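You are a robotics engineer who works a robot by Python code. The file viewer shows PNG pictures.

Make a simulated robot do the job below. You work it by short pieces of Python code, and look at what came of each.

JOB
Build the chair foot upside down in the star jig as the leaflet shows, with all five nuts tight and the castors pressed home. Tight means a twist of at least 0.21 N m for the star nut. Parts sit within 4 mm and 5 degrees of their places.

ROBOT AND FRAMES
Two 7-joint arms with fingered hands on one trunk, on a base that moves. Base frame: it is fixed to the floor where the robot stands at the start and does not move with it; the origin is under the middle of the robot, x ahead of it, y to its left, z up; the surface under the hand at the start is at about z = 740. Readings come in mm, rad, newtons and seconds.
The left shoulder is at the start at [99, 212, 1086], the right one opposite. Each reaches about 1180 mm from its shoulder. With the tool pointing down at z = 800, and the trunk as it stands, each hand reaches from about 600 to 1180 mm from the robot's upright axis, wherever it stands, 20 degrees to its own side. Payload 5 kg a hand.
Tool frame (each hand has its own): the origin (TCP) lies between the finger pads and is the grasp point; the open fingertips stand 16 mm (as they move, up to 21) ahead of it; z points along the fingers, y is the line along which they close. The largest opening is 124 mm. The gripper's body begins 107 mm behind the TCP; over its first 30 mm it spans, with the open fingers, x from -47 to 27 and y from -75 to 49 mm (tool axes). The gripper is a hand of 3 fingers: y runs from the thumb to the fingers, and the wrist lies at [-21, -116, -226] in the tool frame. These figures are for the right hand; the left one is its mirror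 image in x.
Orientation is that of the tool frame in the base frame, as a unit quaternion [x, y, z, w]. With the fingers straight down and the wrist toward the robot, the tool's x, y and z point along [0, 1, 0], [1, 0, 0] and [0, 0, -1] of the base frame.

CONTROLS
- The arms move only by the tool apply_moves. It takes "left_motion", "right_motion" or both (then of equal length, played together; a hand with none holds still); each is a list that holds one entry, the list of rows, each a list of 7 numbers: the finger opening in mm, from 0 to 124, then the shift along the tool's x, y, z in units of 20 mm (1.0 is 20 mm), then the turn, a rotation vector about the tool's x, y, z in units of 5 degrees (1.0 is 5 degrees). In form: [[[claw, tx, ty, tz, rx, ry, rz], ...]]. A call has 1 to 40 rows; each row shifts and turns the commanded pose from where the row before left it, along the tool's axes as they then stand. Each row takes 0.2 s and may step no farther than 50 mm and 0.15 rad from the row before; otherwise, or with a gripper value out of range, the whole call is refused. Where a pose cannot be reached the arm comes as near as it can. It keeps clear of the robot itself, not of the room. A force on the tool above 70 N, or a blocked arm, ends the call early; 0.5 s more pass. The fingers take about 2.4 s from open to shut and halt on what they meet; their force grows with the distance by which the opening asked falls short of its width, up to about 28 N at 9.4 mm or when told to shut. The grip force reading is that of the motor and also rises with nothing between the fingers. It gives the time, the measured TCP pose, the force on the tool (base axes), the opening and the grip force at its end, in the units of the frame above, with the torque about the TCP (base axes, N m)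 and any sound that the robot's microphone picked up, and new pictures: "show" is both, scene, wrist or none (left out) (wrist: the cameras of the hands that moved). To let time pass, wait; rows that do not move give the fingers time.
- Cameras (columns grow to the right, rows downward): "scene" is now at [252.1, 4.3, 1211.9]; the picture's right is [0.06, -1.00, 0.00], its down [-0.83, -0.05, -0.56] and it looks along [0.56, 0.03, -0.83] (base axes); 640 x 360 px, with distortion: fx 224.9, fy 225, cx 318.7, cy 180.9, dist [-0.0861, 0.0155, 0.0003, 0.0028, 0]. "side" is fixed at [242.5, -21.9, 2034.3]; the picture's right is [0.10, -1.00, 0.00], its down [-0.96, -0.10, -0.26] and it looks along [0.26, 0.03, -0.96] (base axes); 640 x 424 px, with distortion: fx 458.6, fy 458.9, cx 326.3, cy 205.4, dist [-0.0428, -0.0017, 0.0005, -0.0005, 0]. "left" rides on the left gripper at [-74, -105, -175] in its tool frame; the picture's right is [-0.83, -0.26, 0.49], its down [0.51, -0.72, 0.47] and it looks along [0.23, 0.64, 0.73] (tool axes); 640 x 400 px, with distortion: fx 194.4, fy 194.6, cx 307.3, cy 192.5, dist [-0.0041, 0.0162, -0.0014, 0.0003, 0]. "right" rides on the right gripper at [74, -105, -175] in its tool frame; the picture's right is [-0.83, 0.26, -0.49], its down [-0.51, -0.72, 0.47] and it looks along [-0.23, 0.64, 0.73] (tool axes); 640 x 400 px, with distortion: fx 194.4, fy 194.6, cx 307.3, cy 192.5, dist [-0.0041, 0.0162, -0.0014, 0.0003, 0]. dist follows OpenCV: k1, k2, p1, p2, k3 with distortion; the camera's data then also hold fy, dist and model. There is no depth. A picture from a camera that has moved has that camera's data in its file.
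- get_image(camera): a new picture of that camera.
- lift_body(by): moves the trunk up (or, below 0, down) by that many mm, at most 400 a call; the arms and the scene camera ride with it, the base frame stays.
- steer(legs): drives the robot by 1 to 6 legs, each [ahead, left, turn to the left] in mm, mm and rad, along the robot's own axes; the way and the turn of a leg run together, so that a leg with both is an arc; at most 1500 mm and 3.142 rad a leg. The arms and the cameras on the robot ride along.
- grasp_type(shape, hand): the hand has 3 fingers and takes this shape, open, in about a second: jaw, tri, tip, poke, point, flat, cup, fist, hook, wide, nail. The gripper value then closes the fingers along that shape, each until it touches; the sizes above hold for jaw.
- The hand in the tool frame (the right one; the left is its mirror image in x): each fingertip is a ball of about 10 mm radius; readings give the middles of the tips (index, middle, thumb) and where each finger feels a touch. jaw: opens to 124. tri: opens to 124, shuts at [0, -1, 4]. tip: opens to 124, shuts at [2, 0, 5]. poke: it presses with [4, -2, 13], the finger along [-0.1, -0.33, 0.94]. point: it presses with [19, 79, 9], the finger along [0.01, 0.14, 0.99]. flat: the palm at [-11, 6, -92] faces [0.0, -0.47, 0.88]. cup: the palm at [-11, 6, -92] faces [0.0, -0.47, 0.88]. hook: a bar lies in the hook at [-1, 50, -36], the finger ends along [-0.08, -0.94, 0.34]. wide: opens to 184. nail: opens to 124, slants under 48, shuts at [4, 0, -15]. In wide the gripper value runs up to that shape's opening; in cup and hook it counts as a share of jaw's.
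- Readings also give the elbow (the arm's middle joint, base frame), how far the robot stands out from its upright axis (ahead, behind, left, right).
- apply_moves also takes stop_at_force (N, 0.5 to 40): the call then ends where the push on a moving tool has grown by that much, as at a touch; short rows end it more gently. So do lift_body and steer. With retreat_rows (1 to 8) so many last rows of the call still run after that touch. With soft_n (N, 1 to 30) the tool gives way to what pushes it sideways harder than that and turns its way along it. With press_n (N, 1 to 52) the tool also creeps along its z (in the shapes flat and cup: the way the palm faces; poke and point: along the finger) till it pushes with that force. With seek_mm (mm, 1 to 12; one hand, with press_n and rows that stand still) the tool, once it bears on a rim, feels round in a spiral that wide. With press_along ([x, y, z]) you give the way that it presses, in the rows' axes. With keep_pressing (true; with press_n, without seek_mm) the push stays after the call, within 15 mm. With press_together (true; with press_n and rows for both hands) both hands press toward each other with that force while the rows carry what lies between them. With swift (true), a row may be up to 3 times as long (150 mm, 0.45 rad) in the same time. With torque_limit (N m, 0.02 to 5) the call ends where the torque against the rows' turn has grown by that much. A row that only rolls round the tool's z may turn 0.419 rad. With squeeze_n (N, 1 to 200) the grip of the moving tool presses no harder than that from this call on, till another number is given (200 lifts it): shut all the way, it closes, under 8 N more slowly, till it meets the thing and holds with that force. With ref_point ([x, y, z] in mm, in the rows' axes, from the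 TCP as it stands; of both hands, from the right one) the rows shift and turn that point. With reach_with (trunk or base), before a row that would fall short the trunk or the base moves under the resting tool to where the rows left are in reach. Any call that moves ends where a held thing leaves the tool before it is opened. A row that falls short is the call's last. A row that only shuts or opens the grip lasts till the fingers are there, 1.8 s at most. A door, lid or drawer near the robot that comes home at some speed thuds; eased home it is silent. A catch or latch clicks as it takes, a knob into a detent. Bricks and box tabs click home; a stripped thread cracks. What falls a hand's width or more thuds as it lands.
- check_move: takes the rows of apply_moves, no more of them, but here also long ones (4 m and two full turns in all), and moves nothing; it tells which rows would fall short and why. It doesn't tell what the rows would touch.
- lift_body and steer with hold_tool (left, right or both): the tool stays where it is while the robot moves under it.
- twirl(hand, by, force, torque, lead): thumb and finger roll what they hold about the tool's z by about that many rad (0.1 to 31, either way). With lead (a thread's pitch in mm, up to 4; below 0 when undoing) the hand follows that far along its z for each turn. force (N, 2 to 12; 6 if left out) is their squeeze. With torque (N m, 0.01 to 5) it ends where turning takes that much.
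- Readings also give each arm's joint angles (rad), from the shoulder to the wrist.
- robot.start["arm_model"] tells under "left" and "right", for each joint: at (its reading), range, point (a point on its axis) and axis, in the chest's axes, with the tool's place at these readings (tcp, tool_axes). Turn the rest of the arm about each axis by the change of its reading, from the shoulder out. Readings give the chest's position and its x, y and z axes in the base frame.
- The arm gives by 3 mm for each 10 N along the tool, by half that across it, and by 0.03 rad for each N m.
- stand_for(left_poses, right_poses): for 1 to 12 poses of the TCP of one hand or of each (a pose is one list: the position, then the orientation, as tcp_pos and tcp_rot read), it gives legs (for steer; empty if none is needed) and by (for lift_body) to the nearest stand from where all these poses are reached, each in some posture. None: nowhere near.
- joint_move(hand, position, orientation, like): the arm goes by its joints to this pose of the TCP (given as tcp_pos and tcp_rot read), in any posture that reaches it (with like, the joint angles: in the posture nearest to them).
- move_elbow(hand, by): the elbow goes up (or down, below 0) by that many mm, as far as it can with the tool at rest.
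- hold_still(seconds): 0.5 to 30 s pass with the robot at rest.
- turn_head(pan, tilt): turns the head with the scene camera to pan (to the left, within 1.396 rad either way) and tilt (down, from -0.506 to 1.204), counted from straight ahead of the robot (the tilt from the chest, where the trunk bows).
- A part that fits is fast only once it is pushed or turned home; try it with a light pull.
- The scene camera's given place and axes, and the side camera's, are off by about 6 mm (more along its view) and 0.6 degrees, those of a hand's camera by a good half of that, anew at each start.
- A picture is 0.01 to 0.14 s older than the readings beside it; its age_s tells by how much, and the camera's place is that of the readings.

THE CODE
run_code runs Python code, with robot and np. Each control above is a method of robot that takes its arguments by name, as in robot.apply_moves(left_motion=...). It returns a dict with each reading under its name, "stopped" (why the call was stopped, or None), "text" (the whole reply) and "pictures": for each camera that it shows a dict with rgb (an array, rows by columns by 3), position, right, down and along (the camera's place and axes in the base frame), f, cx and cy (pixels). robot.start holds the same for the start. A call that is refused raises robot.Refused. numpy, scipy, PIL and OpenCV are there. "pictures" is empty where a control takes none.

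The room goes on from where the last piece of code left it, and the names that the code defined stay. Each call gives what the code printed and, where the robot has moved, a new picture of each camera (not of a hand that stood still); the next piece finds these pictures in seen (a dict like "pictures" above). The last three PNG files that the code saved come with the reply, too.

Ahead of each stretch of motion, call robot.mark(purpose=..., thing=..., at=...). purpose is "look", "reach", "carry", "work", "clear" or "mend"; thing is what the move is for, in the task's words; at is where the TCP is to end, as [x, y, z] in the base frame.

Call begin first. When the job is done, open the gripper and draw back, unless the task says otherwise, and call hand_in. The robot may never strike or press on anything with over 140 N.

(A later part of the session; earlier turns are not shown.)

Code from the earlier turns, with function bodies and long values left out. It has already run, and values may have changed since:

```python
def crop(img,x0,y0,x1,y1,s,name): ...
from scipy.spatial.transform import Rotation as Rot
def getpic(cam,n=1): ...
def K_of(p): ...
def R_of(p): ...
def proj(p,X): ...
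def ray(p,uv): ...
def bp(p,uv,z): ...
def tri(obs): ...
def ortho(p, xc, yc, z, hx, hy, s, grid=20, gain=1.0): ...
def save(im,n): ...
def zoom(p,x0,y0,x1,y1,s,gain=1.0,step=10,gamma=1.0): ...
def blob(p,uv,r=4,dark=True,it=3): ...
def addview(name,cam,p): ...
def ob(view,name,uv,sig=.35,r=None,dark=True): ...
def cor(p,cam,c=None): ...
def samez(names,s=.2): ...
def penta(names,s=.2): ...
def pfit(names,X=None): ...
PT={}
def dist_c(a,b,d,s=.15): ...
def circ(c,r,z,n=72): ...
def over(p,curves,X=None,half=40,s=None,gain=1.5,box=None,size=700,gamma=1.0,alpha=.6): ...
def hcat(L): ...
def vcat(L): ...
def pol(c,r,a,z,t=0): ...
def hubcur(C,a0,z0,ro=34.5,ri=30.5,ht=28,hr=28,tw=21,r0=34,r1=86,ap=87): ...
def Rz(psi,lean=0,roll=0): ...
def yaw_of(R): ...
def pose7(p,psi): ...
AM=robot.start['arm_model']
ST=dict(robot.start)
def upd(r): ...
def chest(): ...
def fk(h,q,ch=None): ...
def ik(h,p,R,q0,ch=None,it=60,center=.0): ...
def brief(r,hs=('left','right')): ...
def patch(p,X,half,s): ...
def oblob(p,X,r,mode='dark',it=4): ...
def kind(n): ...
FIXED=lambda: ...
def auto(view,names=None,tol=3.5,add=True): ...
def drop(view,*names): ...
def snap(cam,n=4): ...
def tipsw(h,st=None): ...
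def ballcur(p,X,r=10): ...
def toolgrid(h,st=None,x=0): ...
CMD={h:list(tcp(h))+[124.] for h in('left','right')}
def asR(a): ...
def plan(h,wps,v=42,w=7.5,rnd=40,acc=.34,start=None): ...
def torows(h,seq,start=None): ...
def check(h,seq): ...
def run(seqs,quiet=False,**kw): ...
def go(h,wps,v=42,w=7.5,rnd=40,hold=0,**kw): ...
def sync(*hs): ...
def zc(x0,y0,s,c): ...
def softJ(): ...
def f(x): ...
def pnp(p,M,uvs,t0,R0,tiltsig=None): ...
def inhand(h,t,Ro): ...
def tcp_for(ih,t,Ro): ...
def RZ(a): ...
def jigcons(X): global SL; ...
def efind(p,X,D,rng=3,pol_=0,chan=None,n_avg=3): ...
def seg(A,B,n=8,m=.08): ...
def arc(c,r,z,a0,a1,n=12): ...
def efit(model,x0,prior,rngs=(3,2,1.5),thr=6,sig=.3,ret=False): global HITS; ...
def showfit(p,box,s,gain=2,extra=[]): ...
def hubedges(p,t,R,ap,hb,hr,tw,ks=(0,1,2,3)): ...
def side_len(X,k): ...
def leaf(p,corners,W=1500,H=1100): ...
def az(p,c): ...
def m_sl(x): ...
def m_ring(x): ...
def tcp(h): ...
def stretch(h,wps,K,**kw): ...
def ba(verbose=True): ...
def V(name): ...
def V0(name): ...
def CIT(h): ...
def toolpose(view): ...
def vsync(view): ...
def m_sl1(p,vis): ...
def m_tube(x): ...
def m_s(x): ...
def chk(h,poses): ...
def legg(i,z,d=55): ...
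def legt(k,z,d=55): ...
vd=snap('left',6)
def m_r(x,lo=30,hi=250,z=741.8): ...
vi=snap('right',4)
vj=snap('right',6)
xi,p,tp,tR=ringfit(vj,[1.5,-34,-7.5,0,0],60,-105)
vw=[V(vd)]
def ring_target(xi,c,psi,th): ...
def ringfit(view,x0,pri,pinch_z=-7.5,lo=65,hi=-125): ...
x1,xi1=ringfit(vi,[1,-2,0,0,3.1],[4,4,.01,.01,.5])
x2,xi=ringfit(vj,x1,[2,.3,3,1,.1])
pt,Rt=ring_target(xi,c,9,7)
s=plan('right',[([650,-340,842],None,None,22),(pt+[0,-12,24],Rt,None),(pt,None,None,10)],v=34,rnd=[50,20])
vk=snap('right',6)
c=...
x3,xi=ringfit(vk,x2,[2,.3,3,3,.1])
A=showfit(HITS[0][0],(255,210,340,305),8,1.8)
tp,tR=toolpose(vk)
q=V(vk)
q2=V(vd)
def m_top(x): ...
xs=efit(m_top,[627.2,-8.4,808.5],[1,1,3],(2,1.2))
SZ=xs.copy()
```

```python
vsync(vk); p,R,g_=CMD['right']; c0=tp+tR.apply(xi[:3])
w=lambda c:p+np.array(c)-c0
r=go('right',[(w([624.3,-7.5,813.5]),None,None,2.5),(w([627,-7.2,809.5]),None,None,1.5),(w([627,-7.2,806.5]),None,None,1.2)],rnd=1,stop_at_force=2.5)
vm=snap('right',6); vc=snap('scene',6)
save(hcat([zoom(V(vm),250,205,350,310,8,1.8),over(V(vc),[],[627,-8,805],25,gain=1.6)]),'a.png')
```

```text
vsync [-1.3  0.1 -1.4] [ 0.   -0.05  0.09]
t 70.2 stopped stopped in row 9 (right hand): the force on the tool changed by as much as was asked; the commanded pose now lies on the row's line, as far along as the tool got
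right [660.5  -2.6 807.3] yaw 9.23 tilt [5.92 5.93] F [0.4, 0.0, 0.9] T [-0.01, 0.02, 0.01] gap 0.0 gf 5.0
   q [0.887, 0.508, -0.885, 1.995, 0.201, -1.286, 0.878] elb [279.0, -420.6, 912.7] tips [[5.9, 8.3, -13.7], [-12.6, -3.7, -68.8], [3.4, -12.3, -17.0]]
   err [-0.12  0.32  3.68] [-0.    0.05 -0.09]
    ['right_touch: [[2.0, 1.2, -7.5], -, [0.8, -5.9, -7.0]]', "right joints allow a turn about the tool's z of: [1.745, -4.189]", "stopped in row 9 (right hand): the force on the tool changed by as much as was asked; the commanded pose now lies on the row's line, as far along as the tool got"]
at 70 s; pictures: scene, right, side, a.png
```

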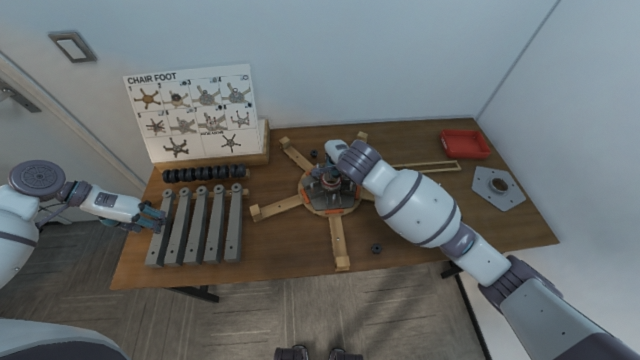

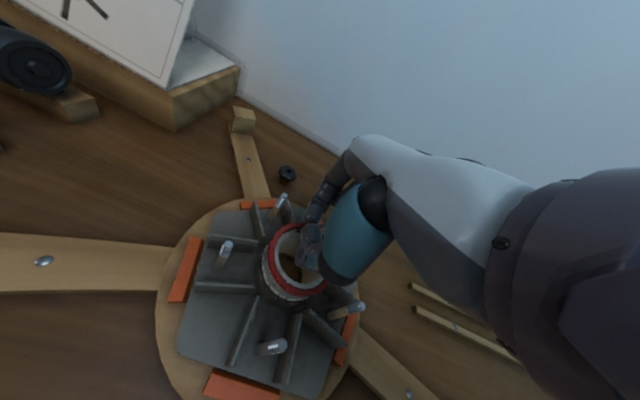

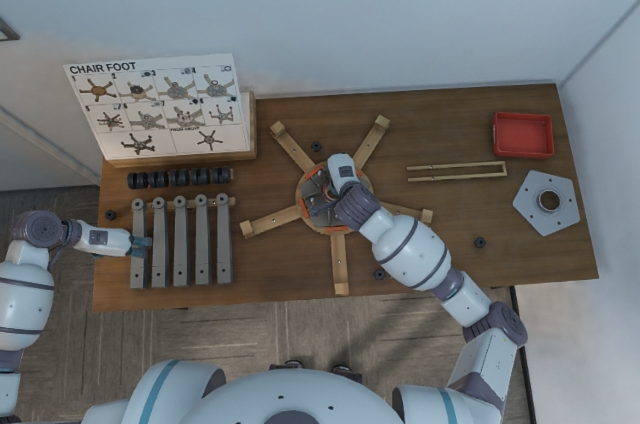

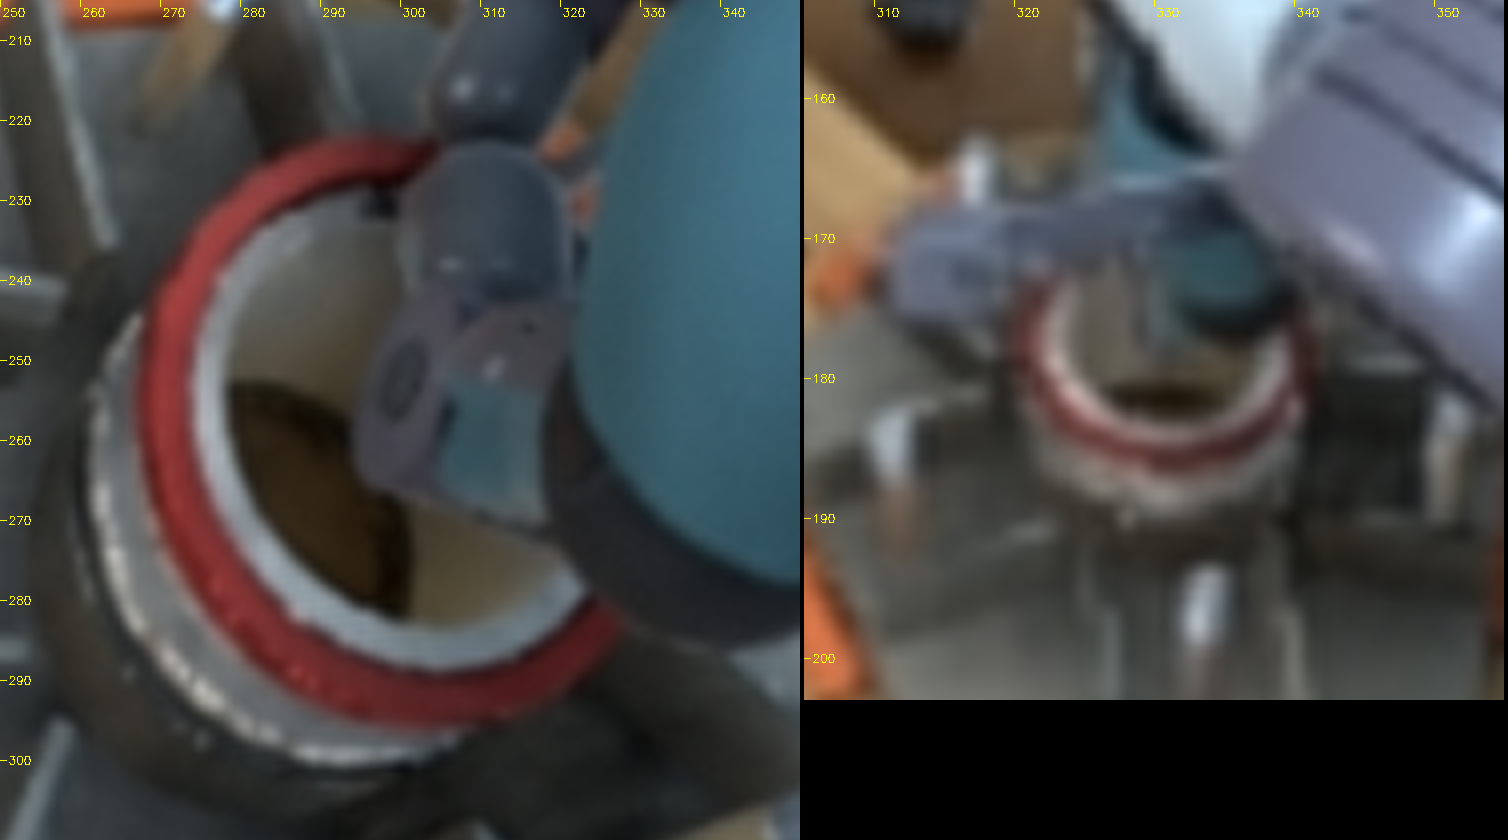

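```python
sync('right'); p,R,g_=CMD['right']
robot.mark(purpose='clear',thing='ring',at=(p+[0,0,30]).tolist())
r=run({'right':[(p,R,14),(p,R,14)]},squeeze_n=200)
vm=snap('right',6); vc=snap('scene',6)
save(hcat([zoom(V(vm),250,205,350,310,8,1.8),over(V(vc),[],[627,-8,805],25,gain=1.6)]),'a.png')
```

```text
t 71.6 stopped None
right [660.5  -2.6 807. ] yaw 9.23 tilt [5.92 5.93] F [-0.2, -1.3, 0.3] T [-0.02, 0.0, -0.01] gap 15.4 gf 0.1
   q [0.885, 0.508, -0.885, 1.995, 0.201, -1.286, 0.88] elb [281.2, -420.0, 915.2] tips [[5.0, 17.0, -14.1], [-12.9, -4.8, -57.0], [2.8, -19.3, -15.2]]
   err [ 0.   0.  -0.3] [0. 0. 0.]
    ["right joints allow a turn about the tool's z of: [1.745, -4.189]"]
at 72 s; pictures: scene, right, side, a.png
```

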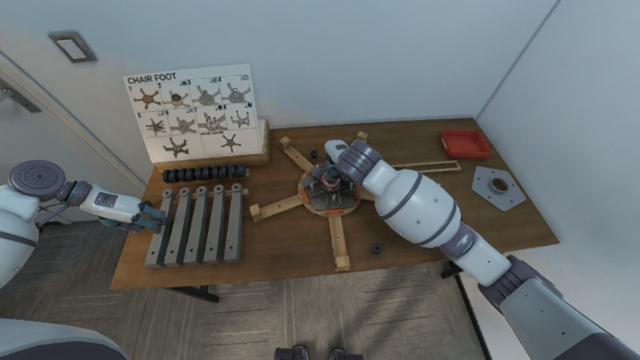

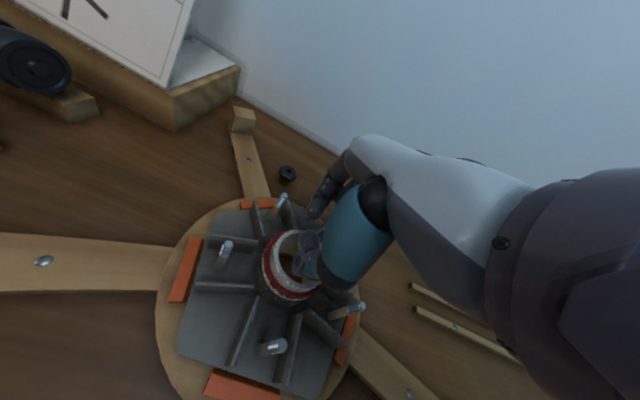

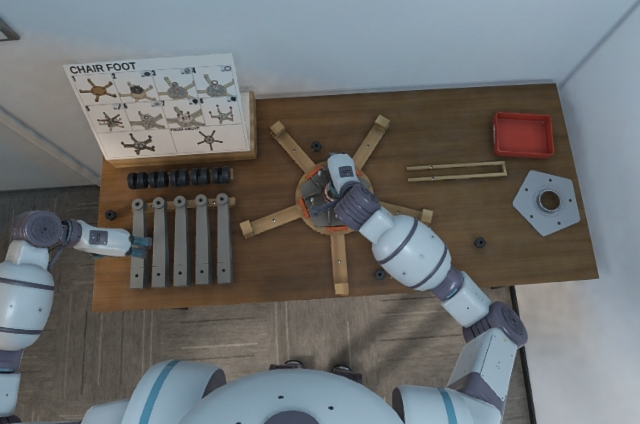

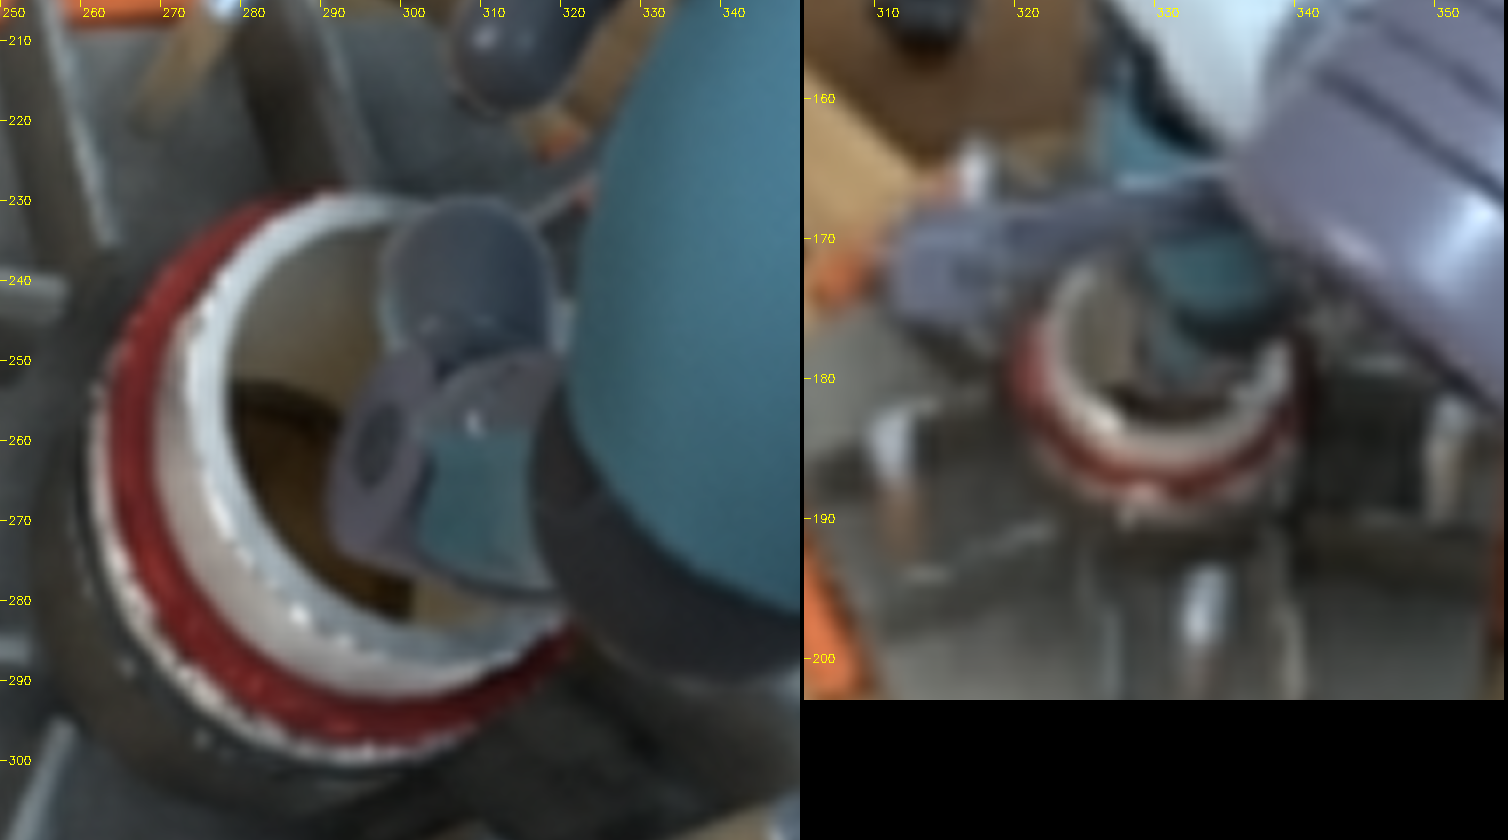

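```python
def scan(h,p,psi,n=40,seed=0):
    rg=np.array(AM[h]['range']); rs=np.random.RandomState(seed); out=[]
    for i in range(n):
        q0=np.array(ST[h+'_joint angles'])+rs.randn(7)*[.6,.5,.8,.3,1.2,.6,1.5]; q0=np.clip(q0,rg[:,0]+.05,rg[:,1]-.05)
        q,e,mg,pts=ik(h,np.array(p,float),Rz(psi),q0)
        if e<2e-3: out.append((mg,q,pts[3]))
    out.sort(key=lambda o:-o[0]); return out
for h,p,psi in[('left',legt(0,790),99),('left',legt(0,850),99),('right',legt(0,790),-81),('left',legt(1,790),-189),('left',legt(2,790),-117),('right',[677,-638,755],-10),('right',[677,-638,755],-45)]:
    o=scan(h,p,psi,16); print(h,np.round(p),psi,len(o))
    for mg,q,el in o[:1]+o[len(o)//2:len(o)//2+1]+o[-1:]: print('   %.2f'%mg,q.round(2),el.round(0))
print(chk('left',[(legg(0,850),-80.7),(legg(0,768),-80.7),(legg(0,850),-80.7),([560,150,850],-150),([560,0,850],-220),(legt(0,850),-261),(legt(0,788),-261)]))
print(chk('left',[(legg(0,850),-80.7),(legg(0,768),-80.7),(legg(0,850),-80.7),([600,200,850],0),([600,50,850],70),(legt(0,850),99),(legt(0,788),99)]))
print(chk('left',[(legg(0,850),-80.7),([600,250,850],20),(legg(0,830),99),(legg(0,768),99),(legg(0,830),99),([620,200,850],20),([620,50,850],-60),(legt(0,850),-81),(legt(0,788),-81)]))
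```

```text
left [504. -28. 790.] 99 4
   0.16 [ 1.88  0.13 -2.07  1.8   1.54 -1.71 -2.84] [ 534.  244. 1223.]
   0.16 [ 1.88  0.13 -2.07  1.8   1.54 -1.71 -2.84] [ 534.  244. 1223.]
   0.16 [ 1.88  0.13 -2.07  1.8   1.54 -1.71 -2.84] [ 534.  244. 1223.]
left [504. -28. 850.] 99 4
   0.17 [ 1.98  0.14 -2.05  1.87  1.64 -1.73 -2.83] [ 538.  248. 1275.]
   0.17 [ 1.98  0.14 -2.05  1.87  1.64 -1.73 -2.83] [ 538.  248. 1275.]
   0.17 [ 1.99  0.14 -2.05  1.87  1.64 -1.72 -2.83] [ 538.  248. 1275.]
right [504. -28. 790.] -81 11
   0.02 [ 0.34 -0.38 -0.41  1.97 -1.13 -1.98  1.32] [ 69. -21. 845.]
   0.01 [ 0.34 -0.39 -0.4   1.97 -1.14 -1.97  1.32] [ 67. -17. 846.]
   0.00 [ 2.12  0.06 -2.37  1.97  1.5  -1.42 -3.  ] [ 537. -217. 1333.]
left [ 607. -132.  790.] -189 8
   0.29 [ 1.63  0.06 -1.64  1.16  1.82 -1.72 -2.17] [ 510.  206. 1120.]
   0.29 [ 1.63  0.06 -1.64  1.16  1.82 -1.72 -2.17] [ 510.  206. 1120.]
   0.28 [ 1.63  0.06 -1.64  1.16  1.82 -1.72 -2.17] [ 510.  206. 1120.]
left [738. -65. 790.] -117 8
   0.68 [ 1.46  0.28 -1.25  1.12  1.7  -1.33 -1.37] [ 474.  313. 1066.]
   0.35 [ 1.2   0.1  -0.67  1.12  1.18 -1.66 -1.41] [423. 239. 973.]
   0.28 [ 1.16  0.05 -0.55  1.12  1.07 -1.73 -1.45] [413. 216. 960.]
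right [ 677 -638  755] -10 16
   1.02 [ 1.38  1.34 -1.51  1.49  1.   -0.47  0.71] [ 180. -669. 1207.]
   1.02 [ 0.48  0.9  -0.    1.49  0.81 -0.96  0.14] [ 120. -585.  990.]
   0.17 [-0.79  2.4  -0.16  1.49 -0.93 -0.32 -2.77] [ 396. -540. 1380.]
right [ 677 -638  755] -45 14
   0.94 [ 1.01  1.25 -1.01  1.57  0.6  -0.99  1.4 ] [ 179. -656. 1148.]
   0.75 [ 0.53  0.73  0.05  1.57  0.28 -1.26  0.78] [ 141. -531.  936.]
   0.28 [ 1.07 -0.12  1.1   1.57 -0.44 -1.16 -0.37] [ 372. -184.  922.]
9 rows: left hand would fall short: row 7, 8, 9 (row 7: the arm would meet the other arm; short by 31.0 mm and 0.244 rad; the last pose is in reach with the trunk moved by -200.0 mm; with reach_with the robot looks for a place from which the rows are in reach)
9 rows: left hand would fall short: row 7, 8, 9 (row 7: the arm would meet the other arm; short by 30.0 mm and 0.244 rad; the last pose is in reach with the trunk moved by -200.0 mm; with reach_with the robot looks for a place from which the rows are in reach)
14 rows: left hand would fall short: row 13, 14 (row 13: the arm would meet the other arm; short by 60.0 mm and 0.157 rad; the last pose is in reach with the trunk moved by 50.0 mm; with reach_with the robot looks for a place from which the rows are in reach)
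at 72 s; pictures: scene, side
```

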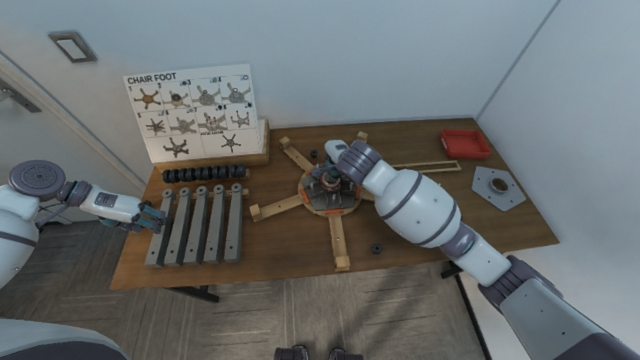

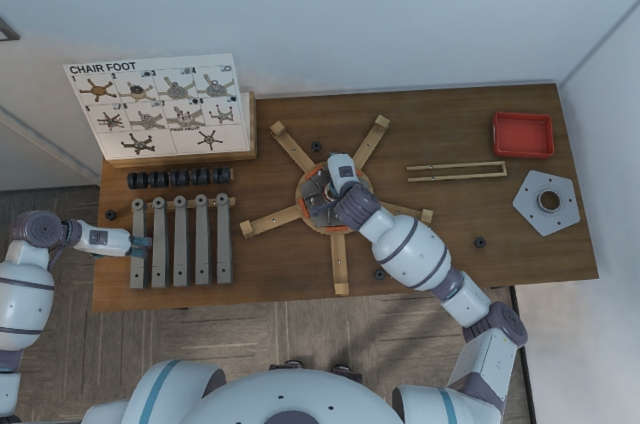

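```python
sync('right'); p,R,g_=CMD['right']
PC=pfit(['P%d'%i for i in range(5)])[0][:2]
s=plan('right',[(p+[0,0,55],None,None,18),([670,-330,872],-10,60),([*PC+[-6,8],835],-35,85)],rnd=[25,100]); print(len(s),check('right',s))
robot.mark(purpose='clear',thing='ring',at=[*PC.tolist(),835])
r=run({'right':s})
r=robot.grasp_type(shape='jaw',hand='right'); upd(r); CMD['right'][2]=124
vl=snap('left',6); vr_=snap('right',6); vs=snap('side',4); vc=snap('scene',4)
save(vcat([auto(x,tol=5) for x in[vl,vr_,vs,vc]]),'a.png'); softJ(); print(vl,vr_,vs,vc)
save(zoom(V(vl),210,100,420,400,4.5,1.6),'b.png')
```

```text
21 every row is in reach
right fingertips at the last pose, as now bent (base frame): [[687.0, -636.0, 848.0], [659.0, -638.0, 891.0], [657.0, -617.0, 850.0]]
t 76.2 stopped None
right [ 669.8 -630.8  834.6] yaw -34.97 tilt [-0.41  0.3 ] F [-0.1, 0.4, 0.0] T [0.0, 0.0, -0.01] gap 83.5 gf 0.1
   q [0.6, 1.197, -0.351, 1.686, 0.661, -1.093, 1.0] elb [127.8, -652.6, 1110.8] tips [[0.1, 52.1, 4.7], [-12.9, -4.8, -57.0], [0.4, -53.8, 3.3]]
   err [-1.29 -1.22 -0.4 ] [0.3  0.41 0.03]
    ["right joints allow a turn about the tool's z of: [2.269, -3.491]"]
left38 right39 side40 scene41
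at 77 s; pictures: scene, right, side, a.png, b.png
```

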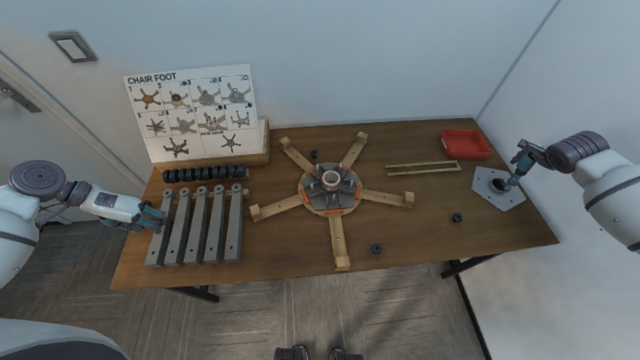

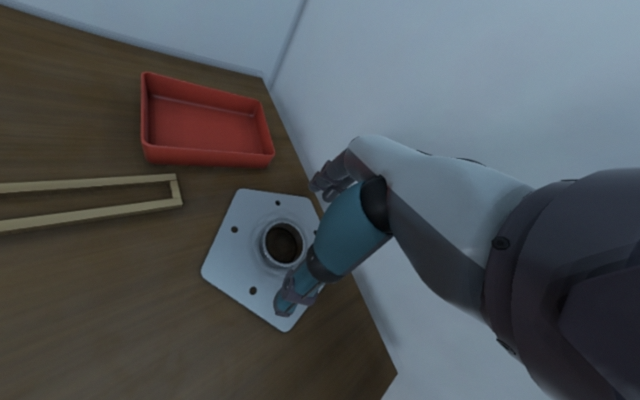

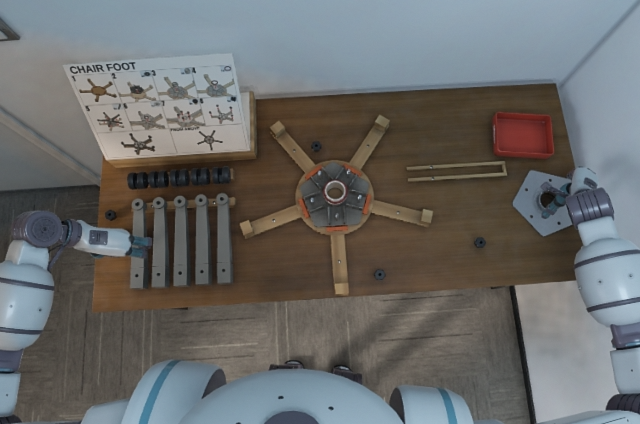

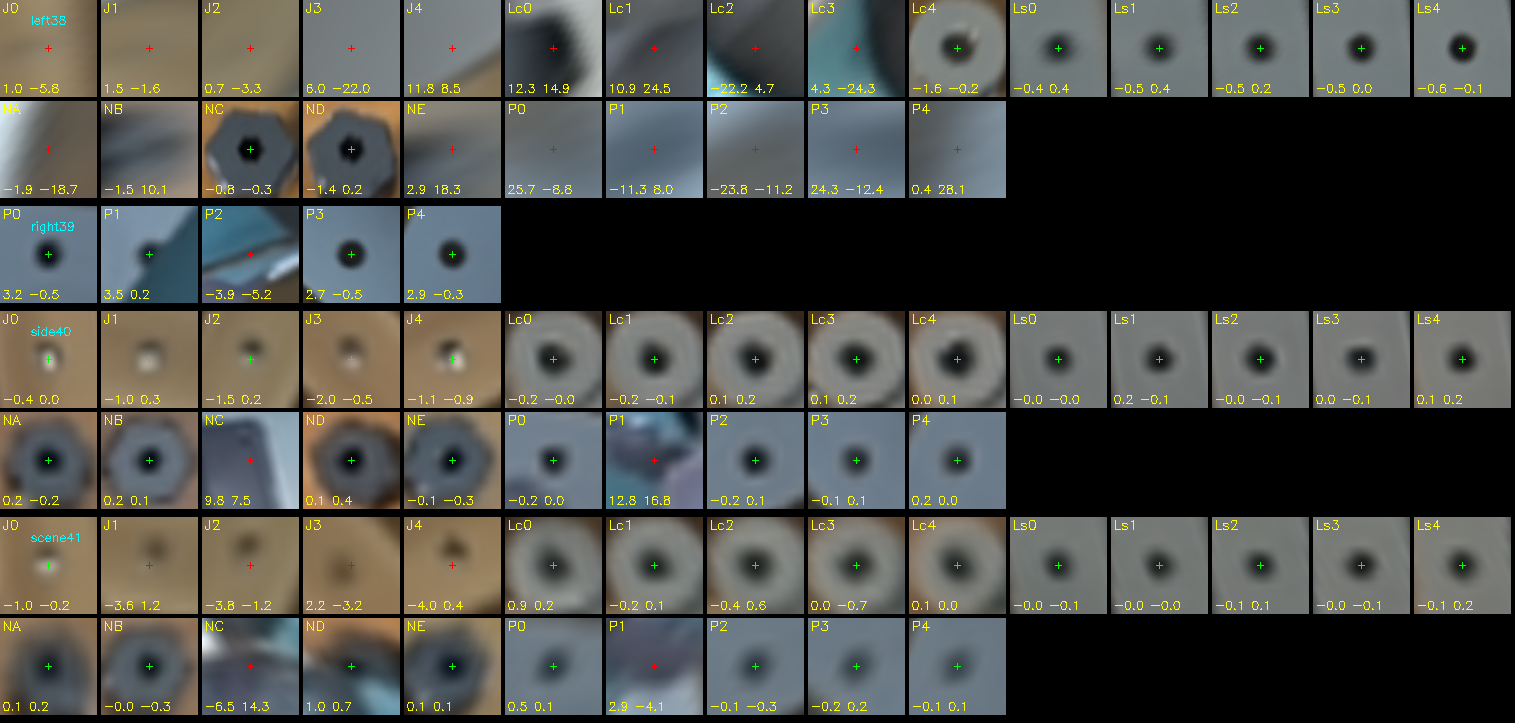

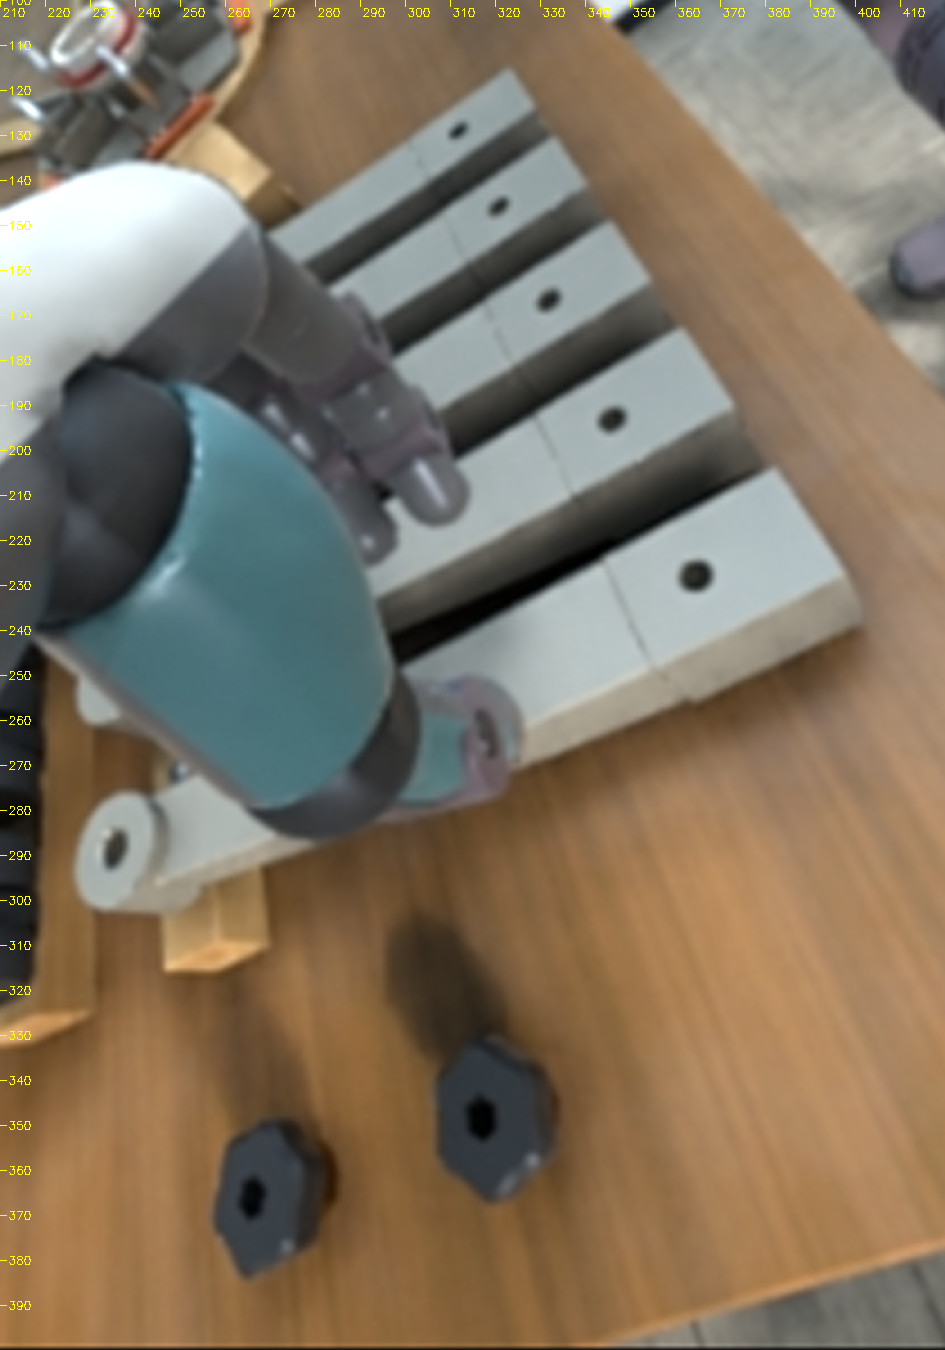

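```python
drop(vr_,'P1'); drop(vc,'ND')
ba([vl,vr_])
for i in range(5): d=PT['Lc%d'%i]-PT['Ls%d'%i]; print(i,PT['Ls%d'%i].round(1),d.round(1),np.hypot(*d[:2]).round(2),np.degrees(np.arctan2(d[1],d[0])).round(2))
LG=np.array([-35,25,18,13,9,17.])
def legedges(p,t,R,g=None,parts='ab'):
    xi_,xj,w0,w1,z1,rb=LG if g is None else g; L=[]
    def add(XD,**k): L.append((p,R.apply(XD[0])+t,R.apply(XD[1]),k))
    for k in parts:
        if k=='e': add(seg([xi_,-w0,0],[xi_,w0,0],8,.12))
        if k=='l': add(seg([xi_,w0,0],[xj,w0,0],10))
        if k=='r': add(seg([xi_,-w0,0],[xj,-w0,0],10))
        if k=='L': add(seg([xj,w0,0],[180,w1,z1],16,.05))
        if k=='R': add(seg([xj,-w0,0],[180,-w1,z1],16,.05))
    return L
pa,pb=V('left0'),V(vl)
def m_leg(g):
    L=[]
    for i in range(5):
        d=PT['Lc%d'%i]-PT['Ls%d'%i]; R=RZ(np.degrees(np.arctan2(d[1],d[0])))
        L+=legedges(pa,PT['Ls%d'%i],R,g,'lrLR'+('e' if 0<i<4 else ''))
        if i>1: L+=legedges(pb,PT['Ls%d'%i],R,g,'elr')
        L.append((pa,*arc(PT['Lc%d'%i],g[5],PT['Lc%d'%i][2],-70,70,8),{}))
    return L
LG=efit(m_leg,LG,[3,.01,3,4,8,3],(3,2,1.2))
save(showfit(pa,(310,150,640,400),4,1.5),'a.png')
print(chk('left',[(legg(0,850),-80.7),(legg(0,768),-80.7),(legg(0,850),-80.7),([560,150,850],-150),([560,0,850],-220),(legt(0,850),-261),(legt(0,788),-261)]))
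print(chk('left',[(legg(0,850),-80.7),(legg(0,768),-80.7),(legg(0,850),-80.7),([600,200,850],0),([600,50,850],70),(legt(0,850),99),(legt(0,788),99)]))
print(chk('left',[(legg(0,850),-80.7),([600,250,850],20),(legg(0,830),99),(legg(0,768),99),(legg(0,830),99),([620,200,850],20),([620,50,850],-60),(legt(0,850),-81),(legt(0,788),-81)]))
```

```text
left38 rms 0.07 dpos(base) [ 0.2 -0.1  0.4] [ 0.3 -0.5  0.8] []
right39 rms 0.04 dpos(base) [-1.4  0.1 -0.5] [-1.8  0.2  0.1] []
scene [-0.6  1.3  4.8] [ 0.36 -0.21 -0.47]
side [ 0.9 -1.  -2.9] [ 0.19 -0.03 -0.04]
left [ 1.1 -0.3 -1.7] [-0.06 -0.21  0.03]
right [-0.4  1.9 -4.1] [ 0.05 -0.05 -0.15]
cost 131.9
0 [378.7 276.4 778.2] [197.4  32.9  17.7] 200.14 9.47
1 [368.9 335.6 778.2] [197.4  32.8  17.6] 200.13 9.45
2 [359.  394.8 778.2] [197.5  33.1  17.6] 200.27 9.5
3 [349.2 453.9 778.2] [197.3  33.   17.5] 200.05 9.48
4 [339.4 513.2 778.2] [197.3  32.8  17.6] 200.01 9.43
efit n 399 med 0.13 out 0 x [-33.9   25.    18.17  14.76   6.73  16.78] sd [0.04 0.01 0.04 0.11 0.41 0.11]
9 rows: every row is in reach
9 rows: left hand would fall short: row 8, 9 (row 8: joint 2, 6 at its end (1 is at the shoulder); short by 90.0 mm and 0.367 rad; another posture of the arm reaches the last pose; with reach_with the robot looks for a place from which the rows are in reach)
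14 rows: every row is in reach
at 77 s; pictures: scene, side, a.png
```

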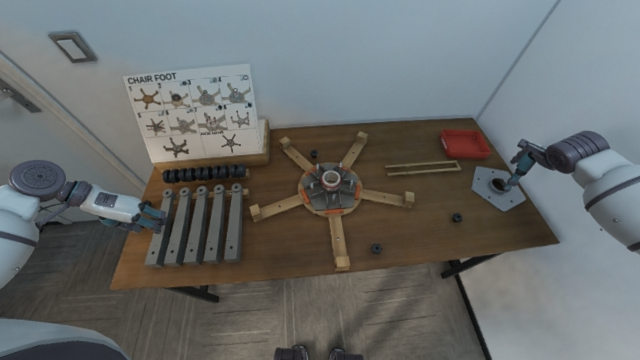

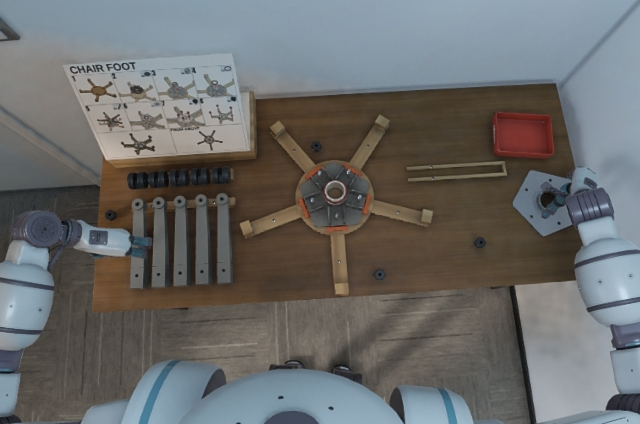

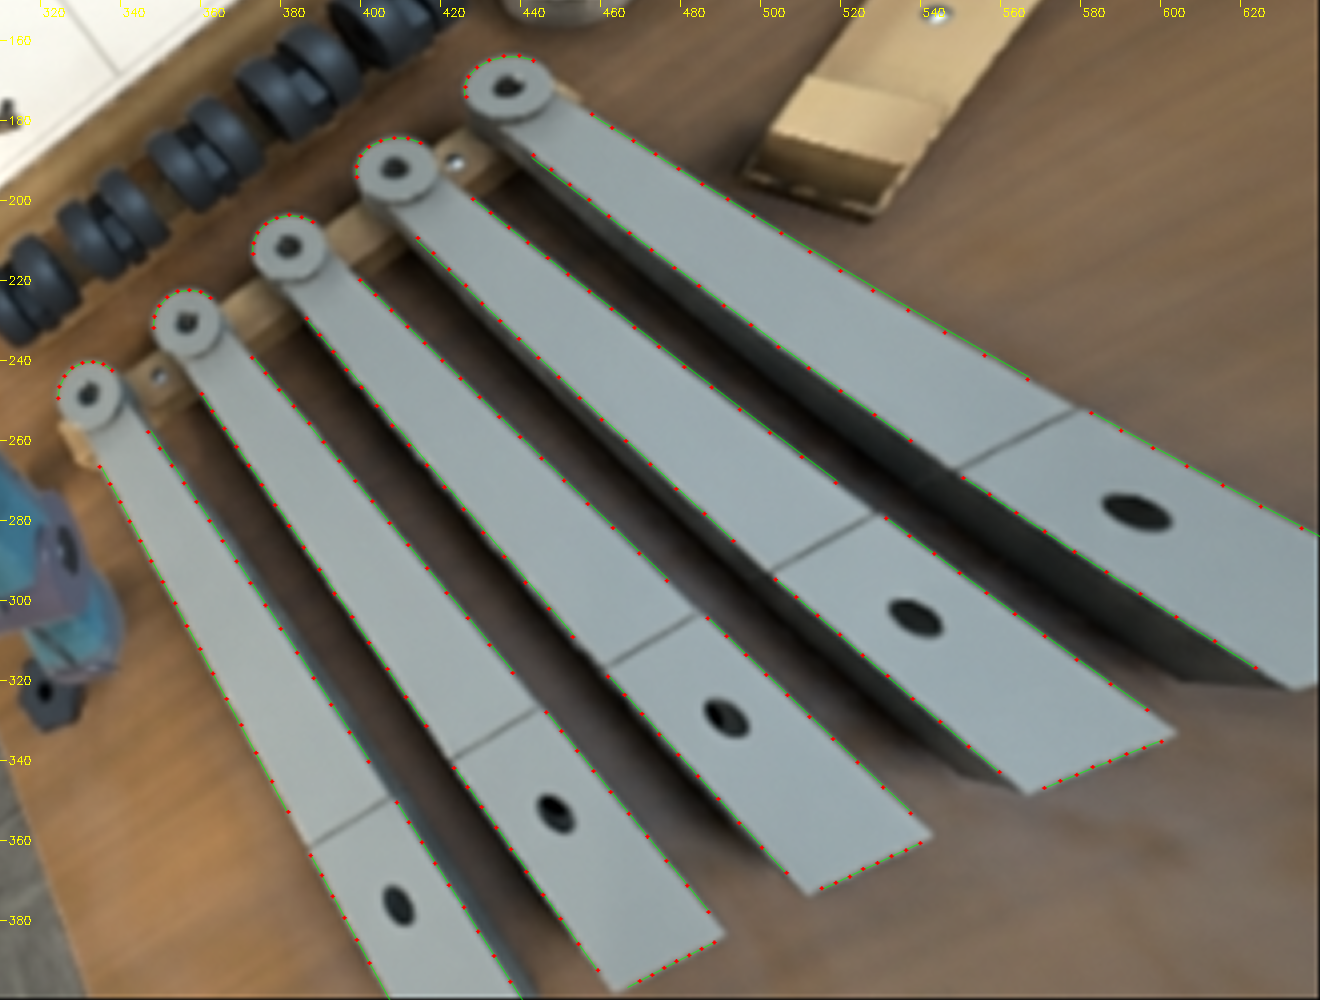

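```python
LA=9.46; DG=60; ZG=772
def grab_leg(i,view):
    vsync(view); g=legg(i,ZG,DG)
    r=go('left',[(g+[0,0,27],LA-90,42)],v=22,quiet=True)
    r=go('left',[(g,None,None)],v=6,stop_at_force=5)
    if r['stopped']: return False
    p,R,_=CMD['left']; r=run({'left':[(p,R,15)]*3},squeeze_n=200); return True
robot.mark(purpose='reach',thing='leg',at=legg(4,ZG,DG).tolist())
ok=grab_leg(4,vl)
va=snap('left',4)
save(zoom(V(va),190,130,450,330,5.5,1.6),'b.png')
```

```text
vsync [-0.2  1.  -1. ] [ 0.1   0.07 -0.09]
t 80.2 stopped stopped in row 6 (left hand): the force on the tool changed by as much as was asked; the commanded pose now lies on the row's line, as far along as the tool got
left [399.  521.9 788.5] yaw -80.48 tilt [ 0.26 -0.32] F [-0.5, 0.8, 2.2] T [-0.05, -0.07, 0.02] gap 43.1 gf 0.0
   q [-0.148, 1.004, 0.4, 1.85, 1.696, -1.398, -1.456] elb [-37.8, 622.2, 1058.8] tips [[-8.5, 30.6, 4.8], [15.0, 29.2, 4.6], [0.1, -32.0, 3.4]]
   err [ 0.43 -1.16 16.5 ] [-0.32 -0.26  0.06]
    ['left_touch: [-, [15.4, 43.7, 7.8], -]', "left joints allow a turn about the tool's z of: [2.094, -6.283]", "stopped in row 6 (left hand): the force on the tool changed by as much as was asked; the commanded pose now lies on the row's line, as far along as the tool got"]
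at 80 s; pictures: scene, left, side, b.png
```

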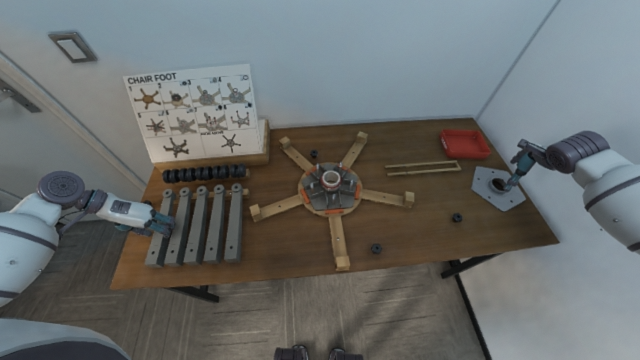

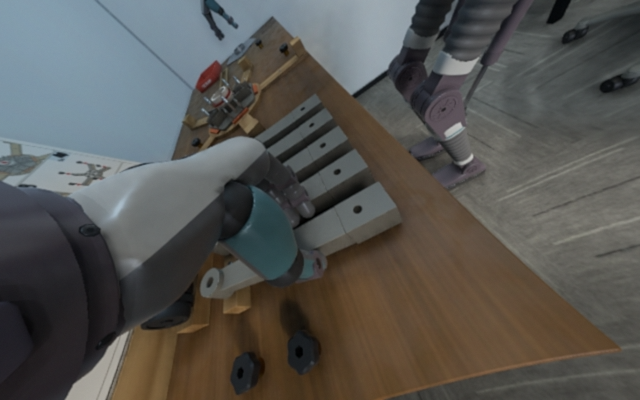

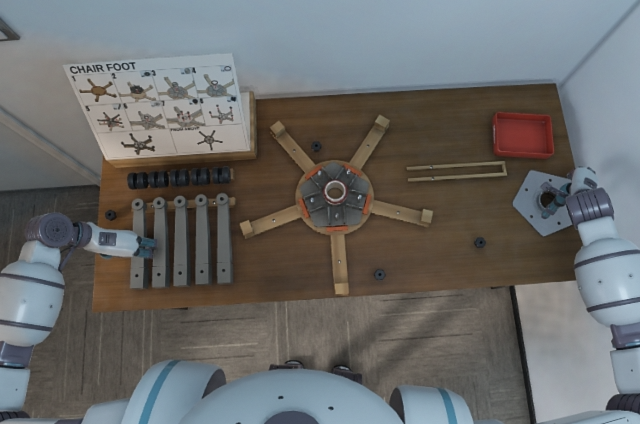

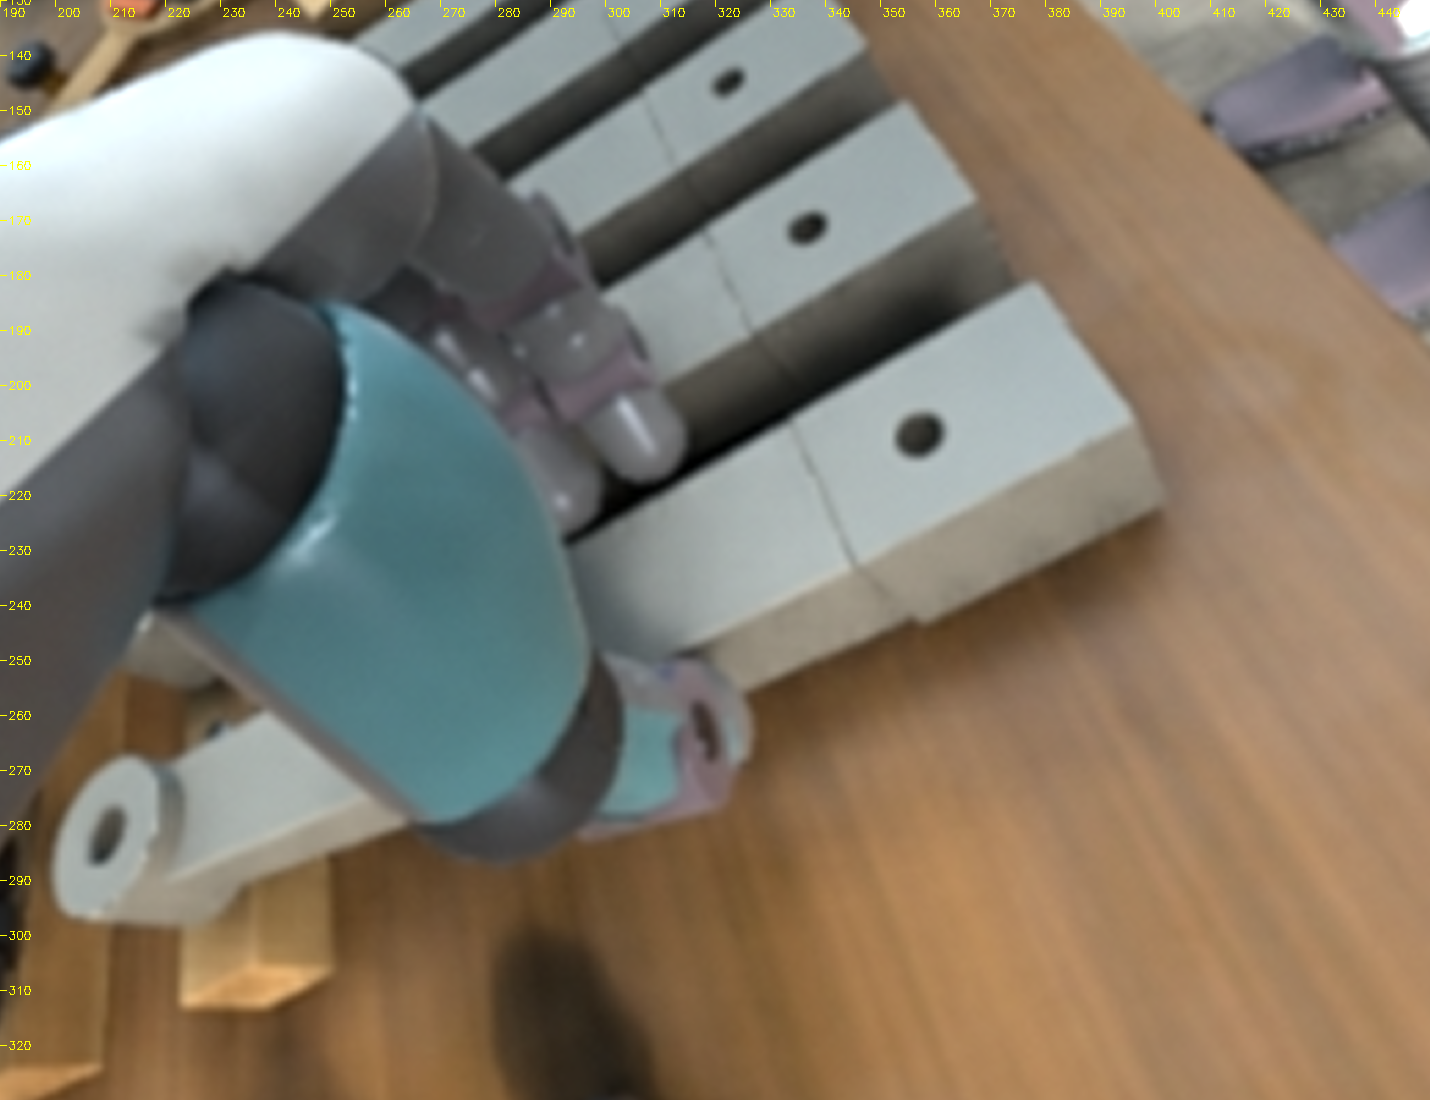

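```python
def intool(view,uv,x):
    p=V(view); tp,tR=toolpose(view); o=tR.inv().apply(p['position']-tp); d=tR.inv().apply(ray(p,uv)[0]); return o+d*(x-o[0])/d[0]
# IP joint screw at full opening: left camera and scene camera
X,e=tri([(V('left0'),zc(195,125,4.6,(1347-740,747))),(V('scene1'),zc(30,110,9,(785,712)))]); tp,tR=toolpose('left0'); J=tR.inv().apply(X-tp); print('joint open',J.round(1),e)
for x in(-10,-12,J[0]):
    print(x,'gap43 joint',intool(va,zc(190,130,5.5,(706,730)),x).round(1),'lever',intool(va,zc(190,130,5.5,(580,838)),-3).round(1),'gap 79',intool(vd,zc(260,180,7,(434,675)),x).round(1))
vc=snap('scene',8); vs=snap('side',8)
save(hcat([over(V(vc),[(ballcur(V(vc),X),1) for X in tipsw('left')],box=(110,190,200,260),s=8,gain=1.8,alpha=.3),over(V(vs),[(ballcur(V(vs),X),1) for X in tipsw('left')],box=(100,215,185,275),s=9,gain=1.6,alpha=.3)]),'a.png')
save(over(V(va),[(ballcur(V(va),X),1) for X in tipsw('left')],box=(260,160,350,295),s=9,gain=1.8,alpha=.3),'b.png')
```

```text
joint open [-13.  -64.8 -18.7] [array([-0. , -1.1]), array([-0.2,  0.3])]
-10 gap43 joint [-10.  -42.6 -13.8] lever [ -3.  -61.7 -49. ] gap 79 [-10.  -55.1 -15.2]
-12 gap43 joint [-12.  -44.6 -18.8] lever [ -3.  -61.7 -49. ] gap 79 [-12.  -56.7 -20.1]
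-12.954651573126991 gap43 joint [-13.  -45.5 -21.2] lever [ -3.  -61.7 -49. ] gap 79 [-13.  -57.4 -22.5]
at 80 s; pictures: a.png, b.png
```

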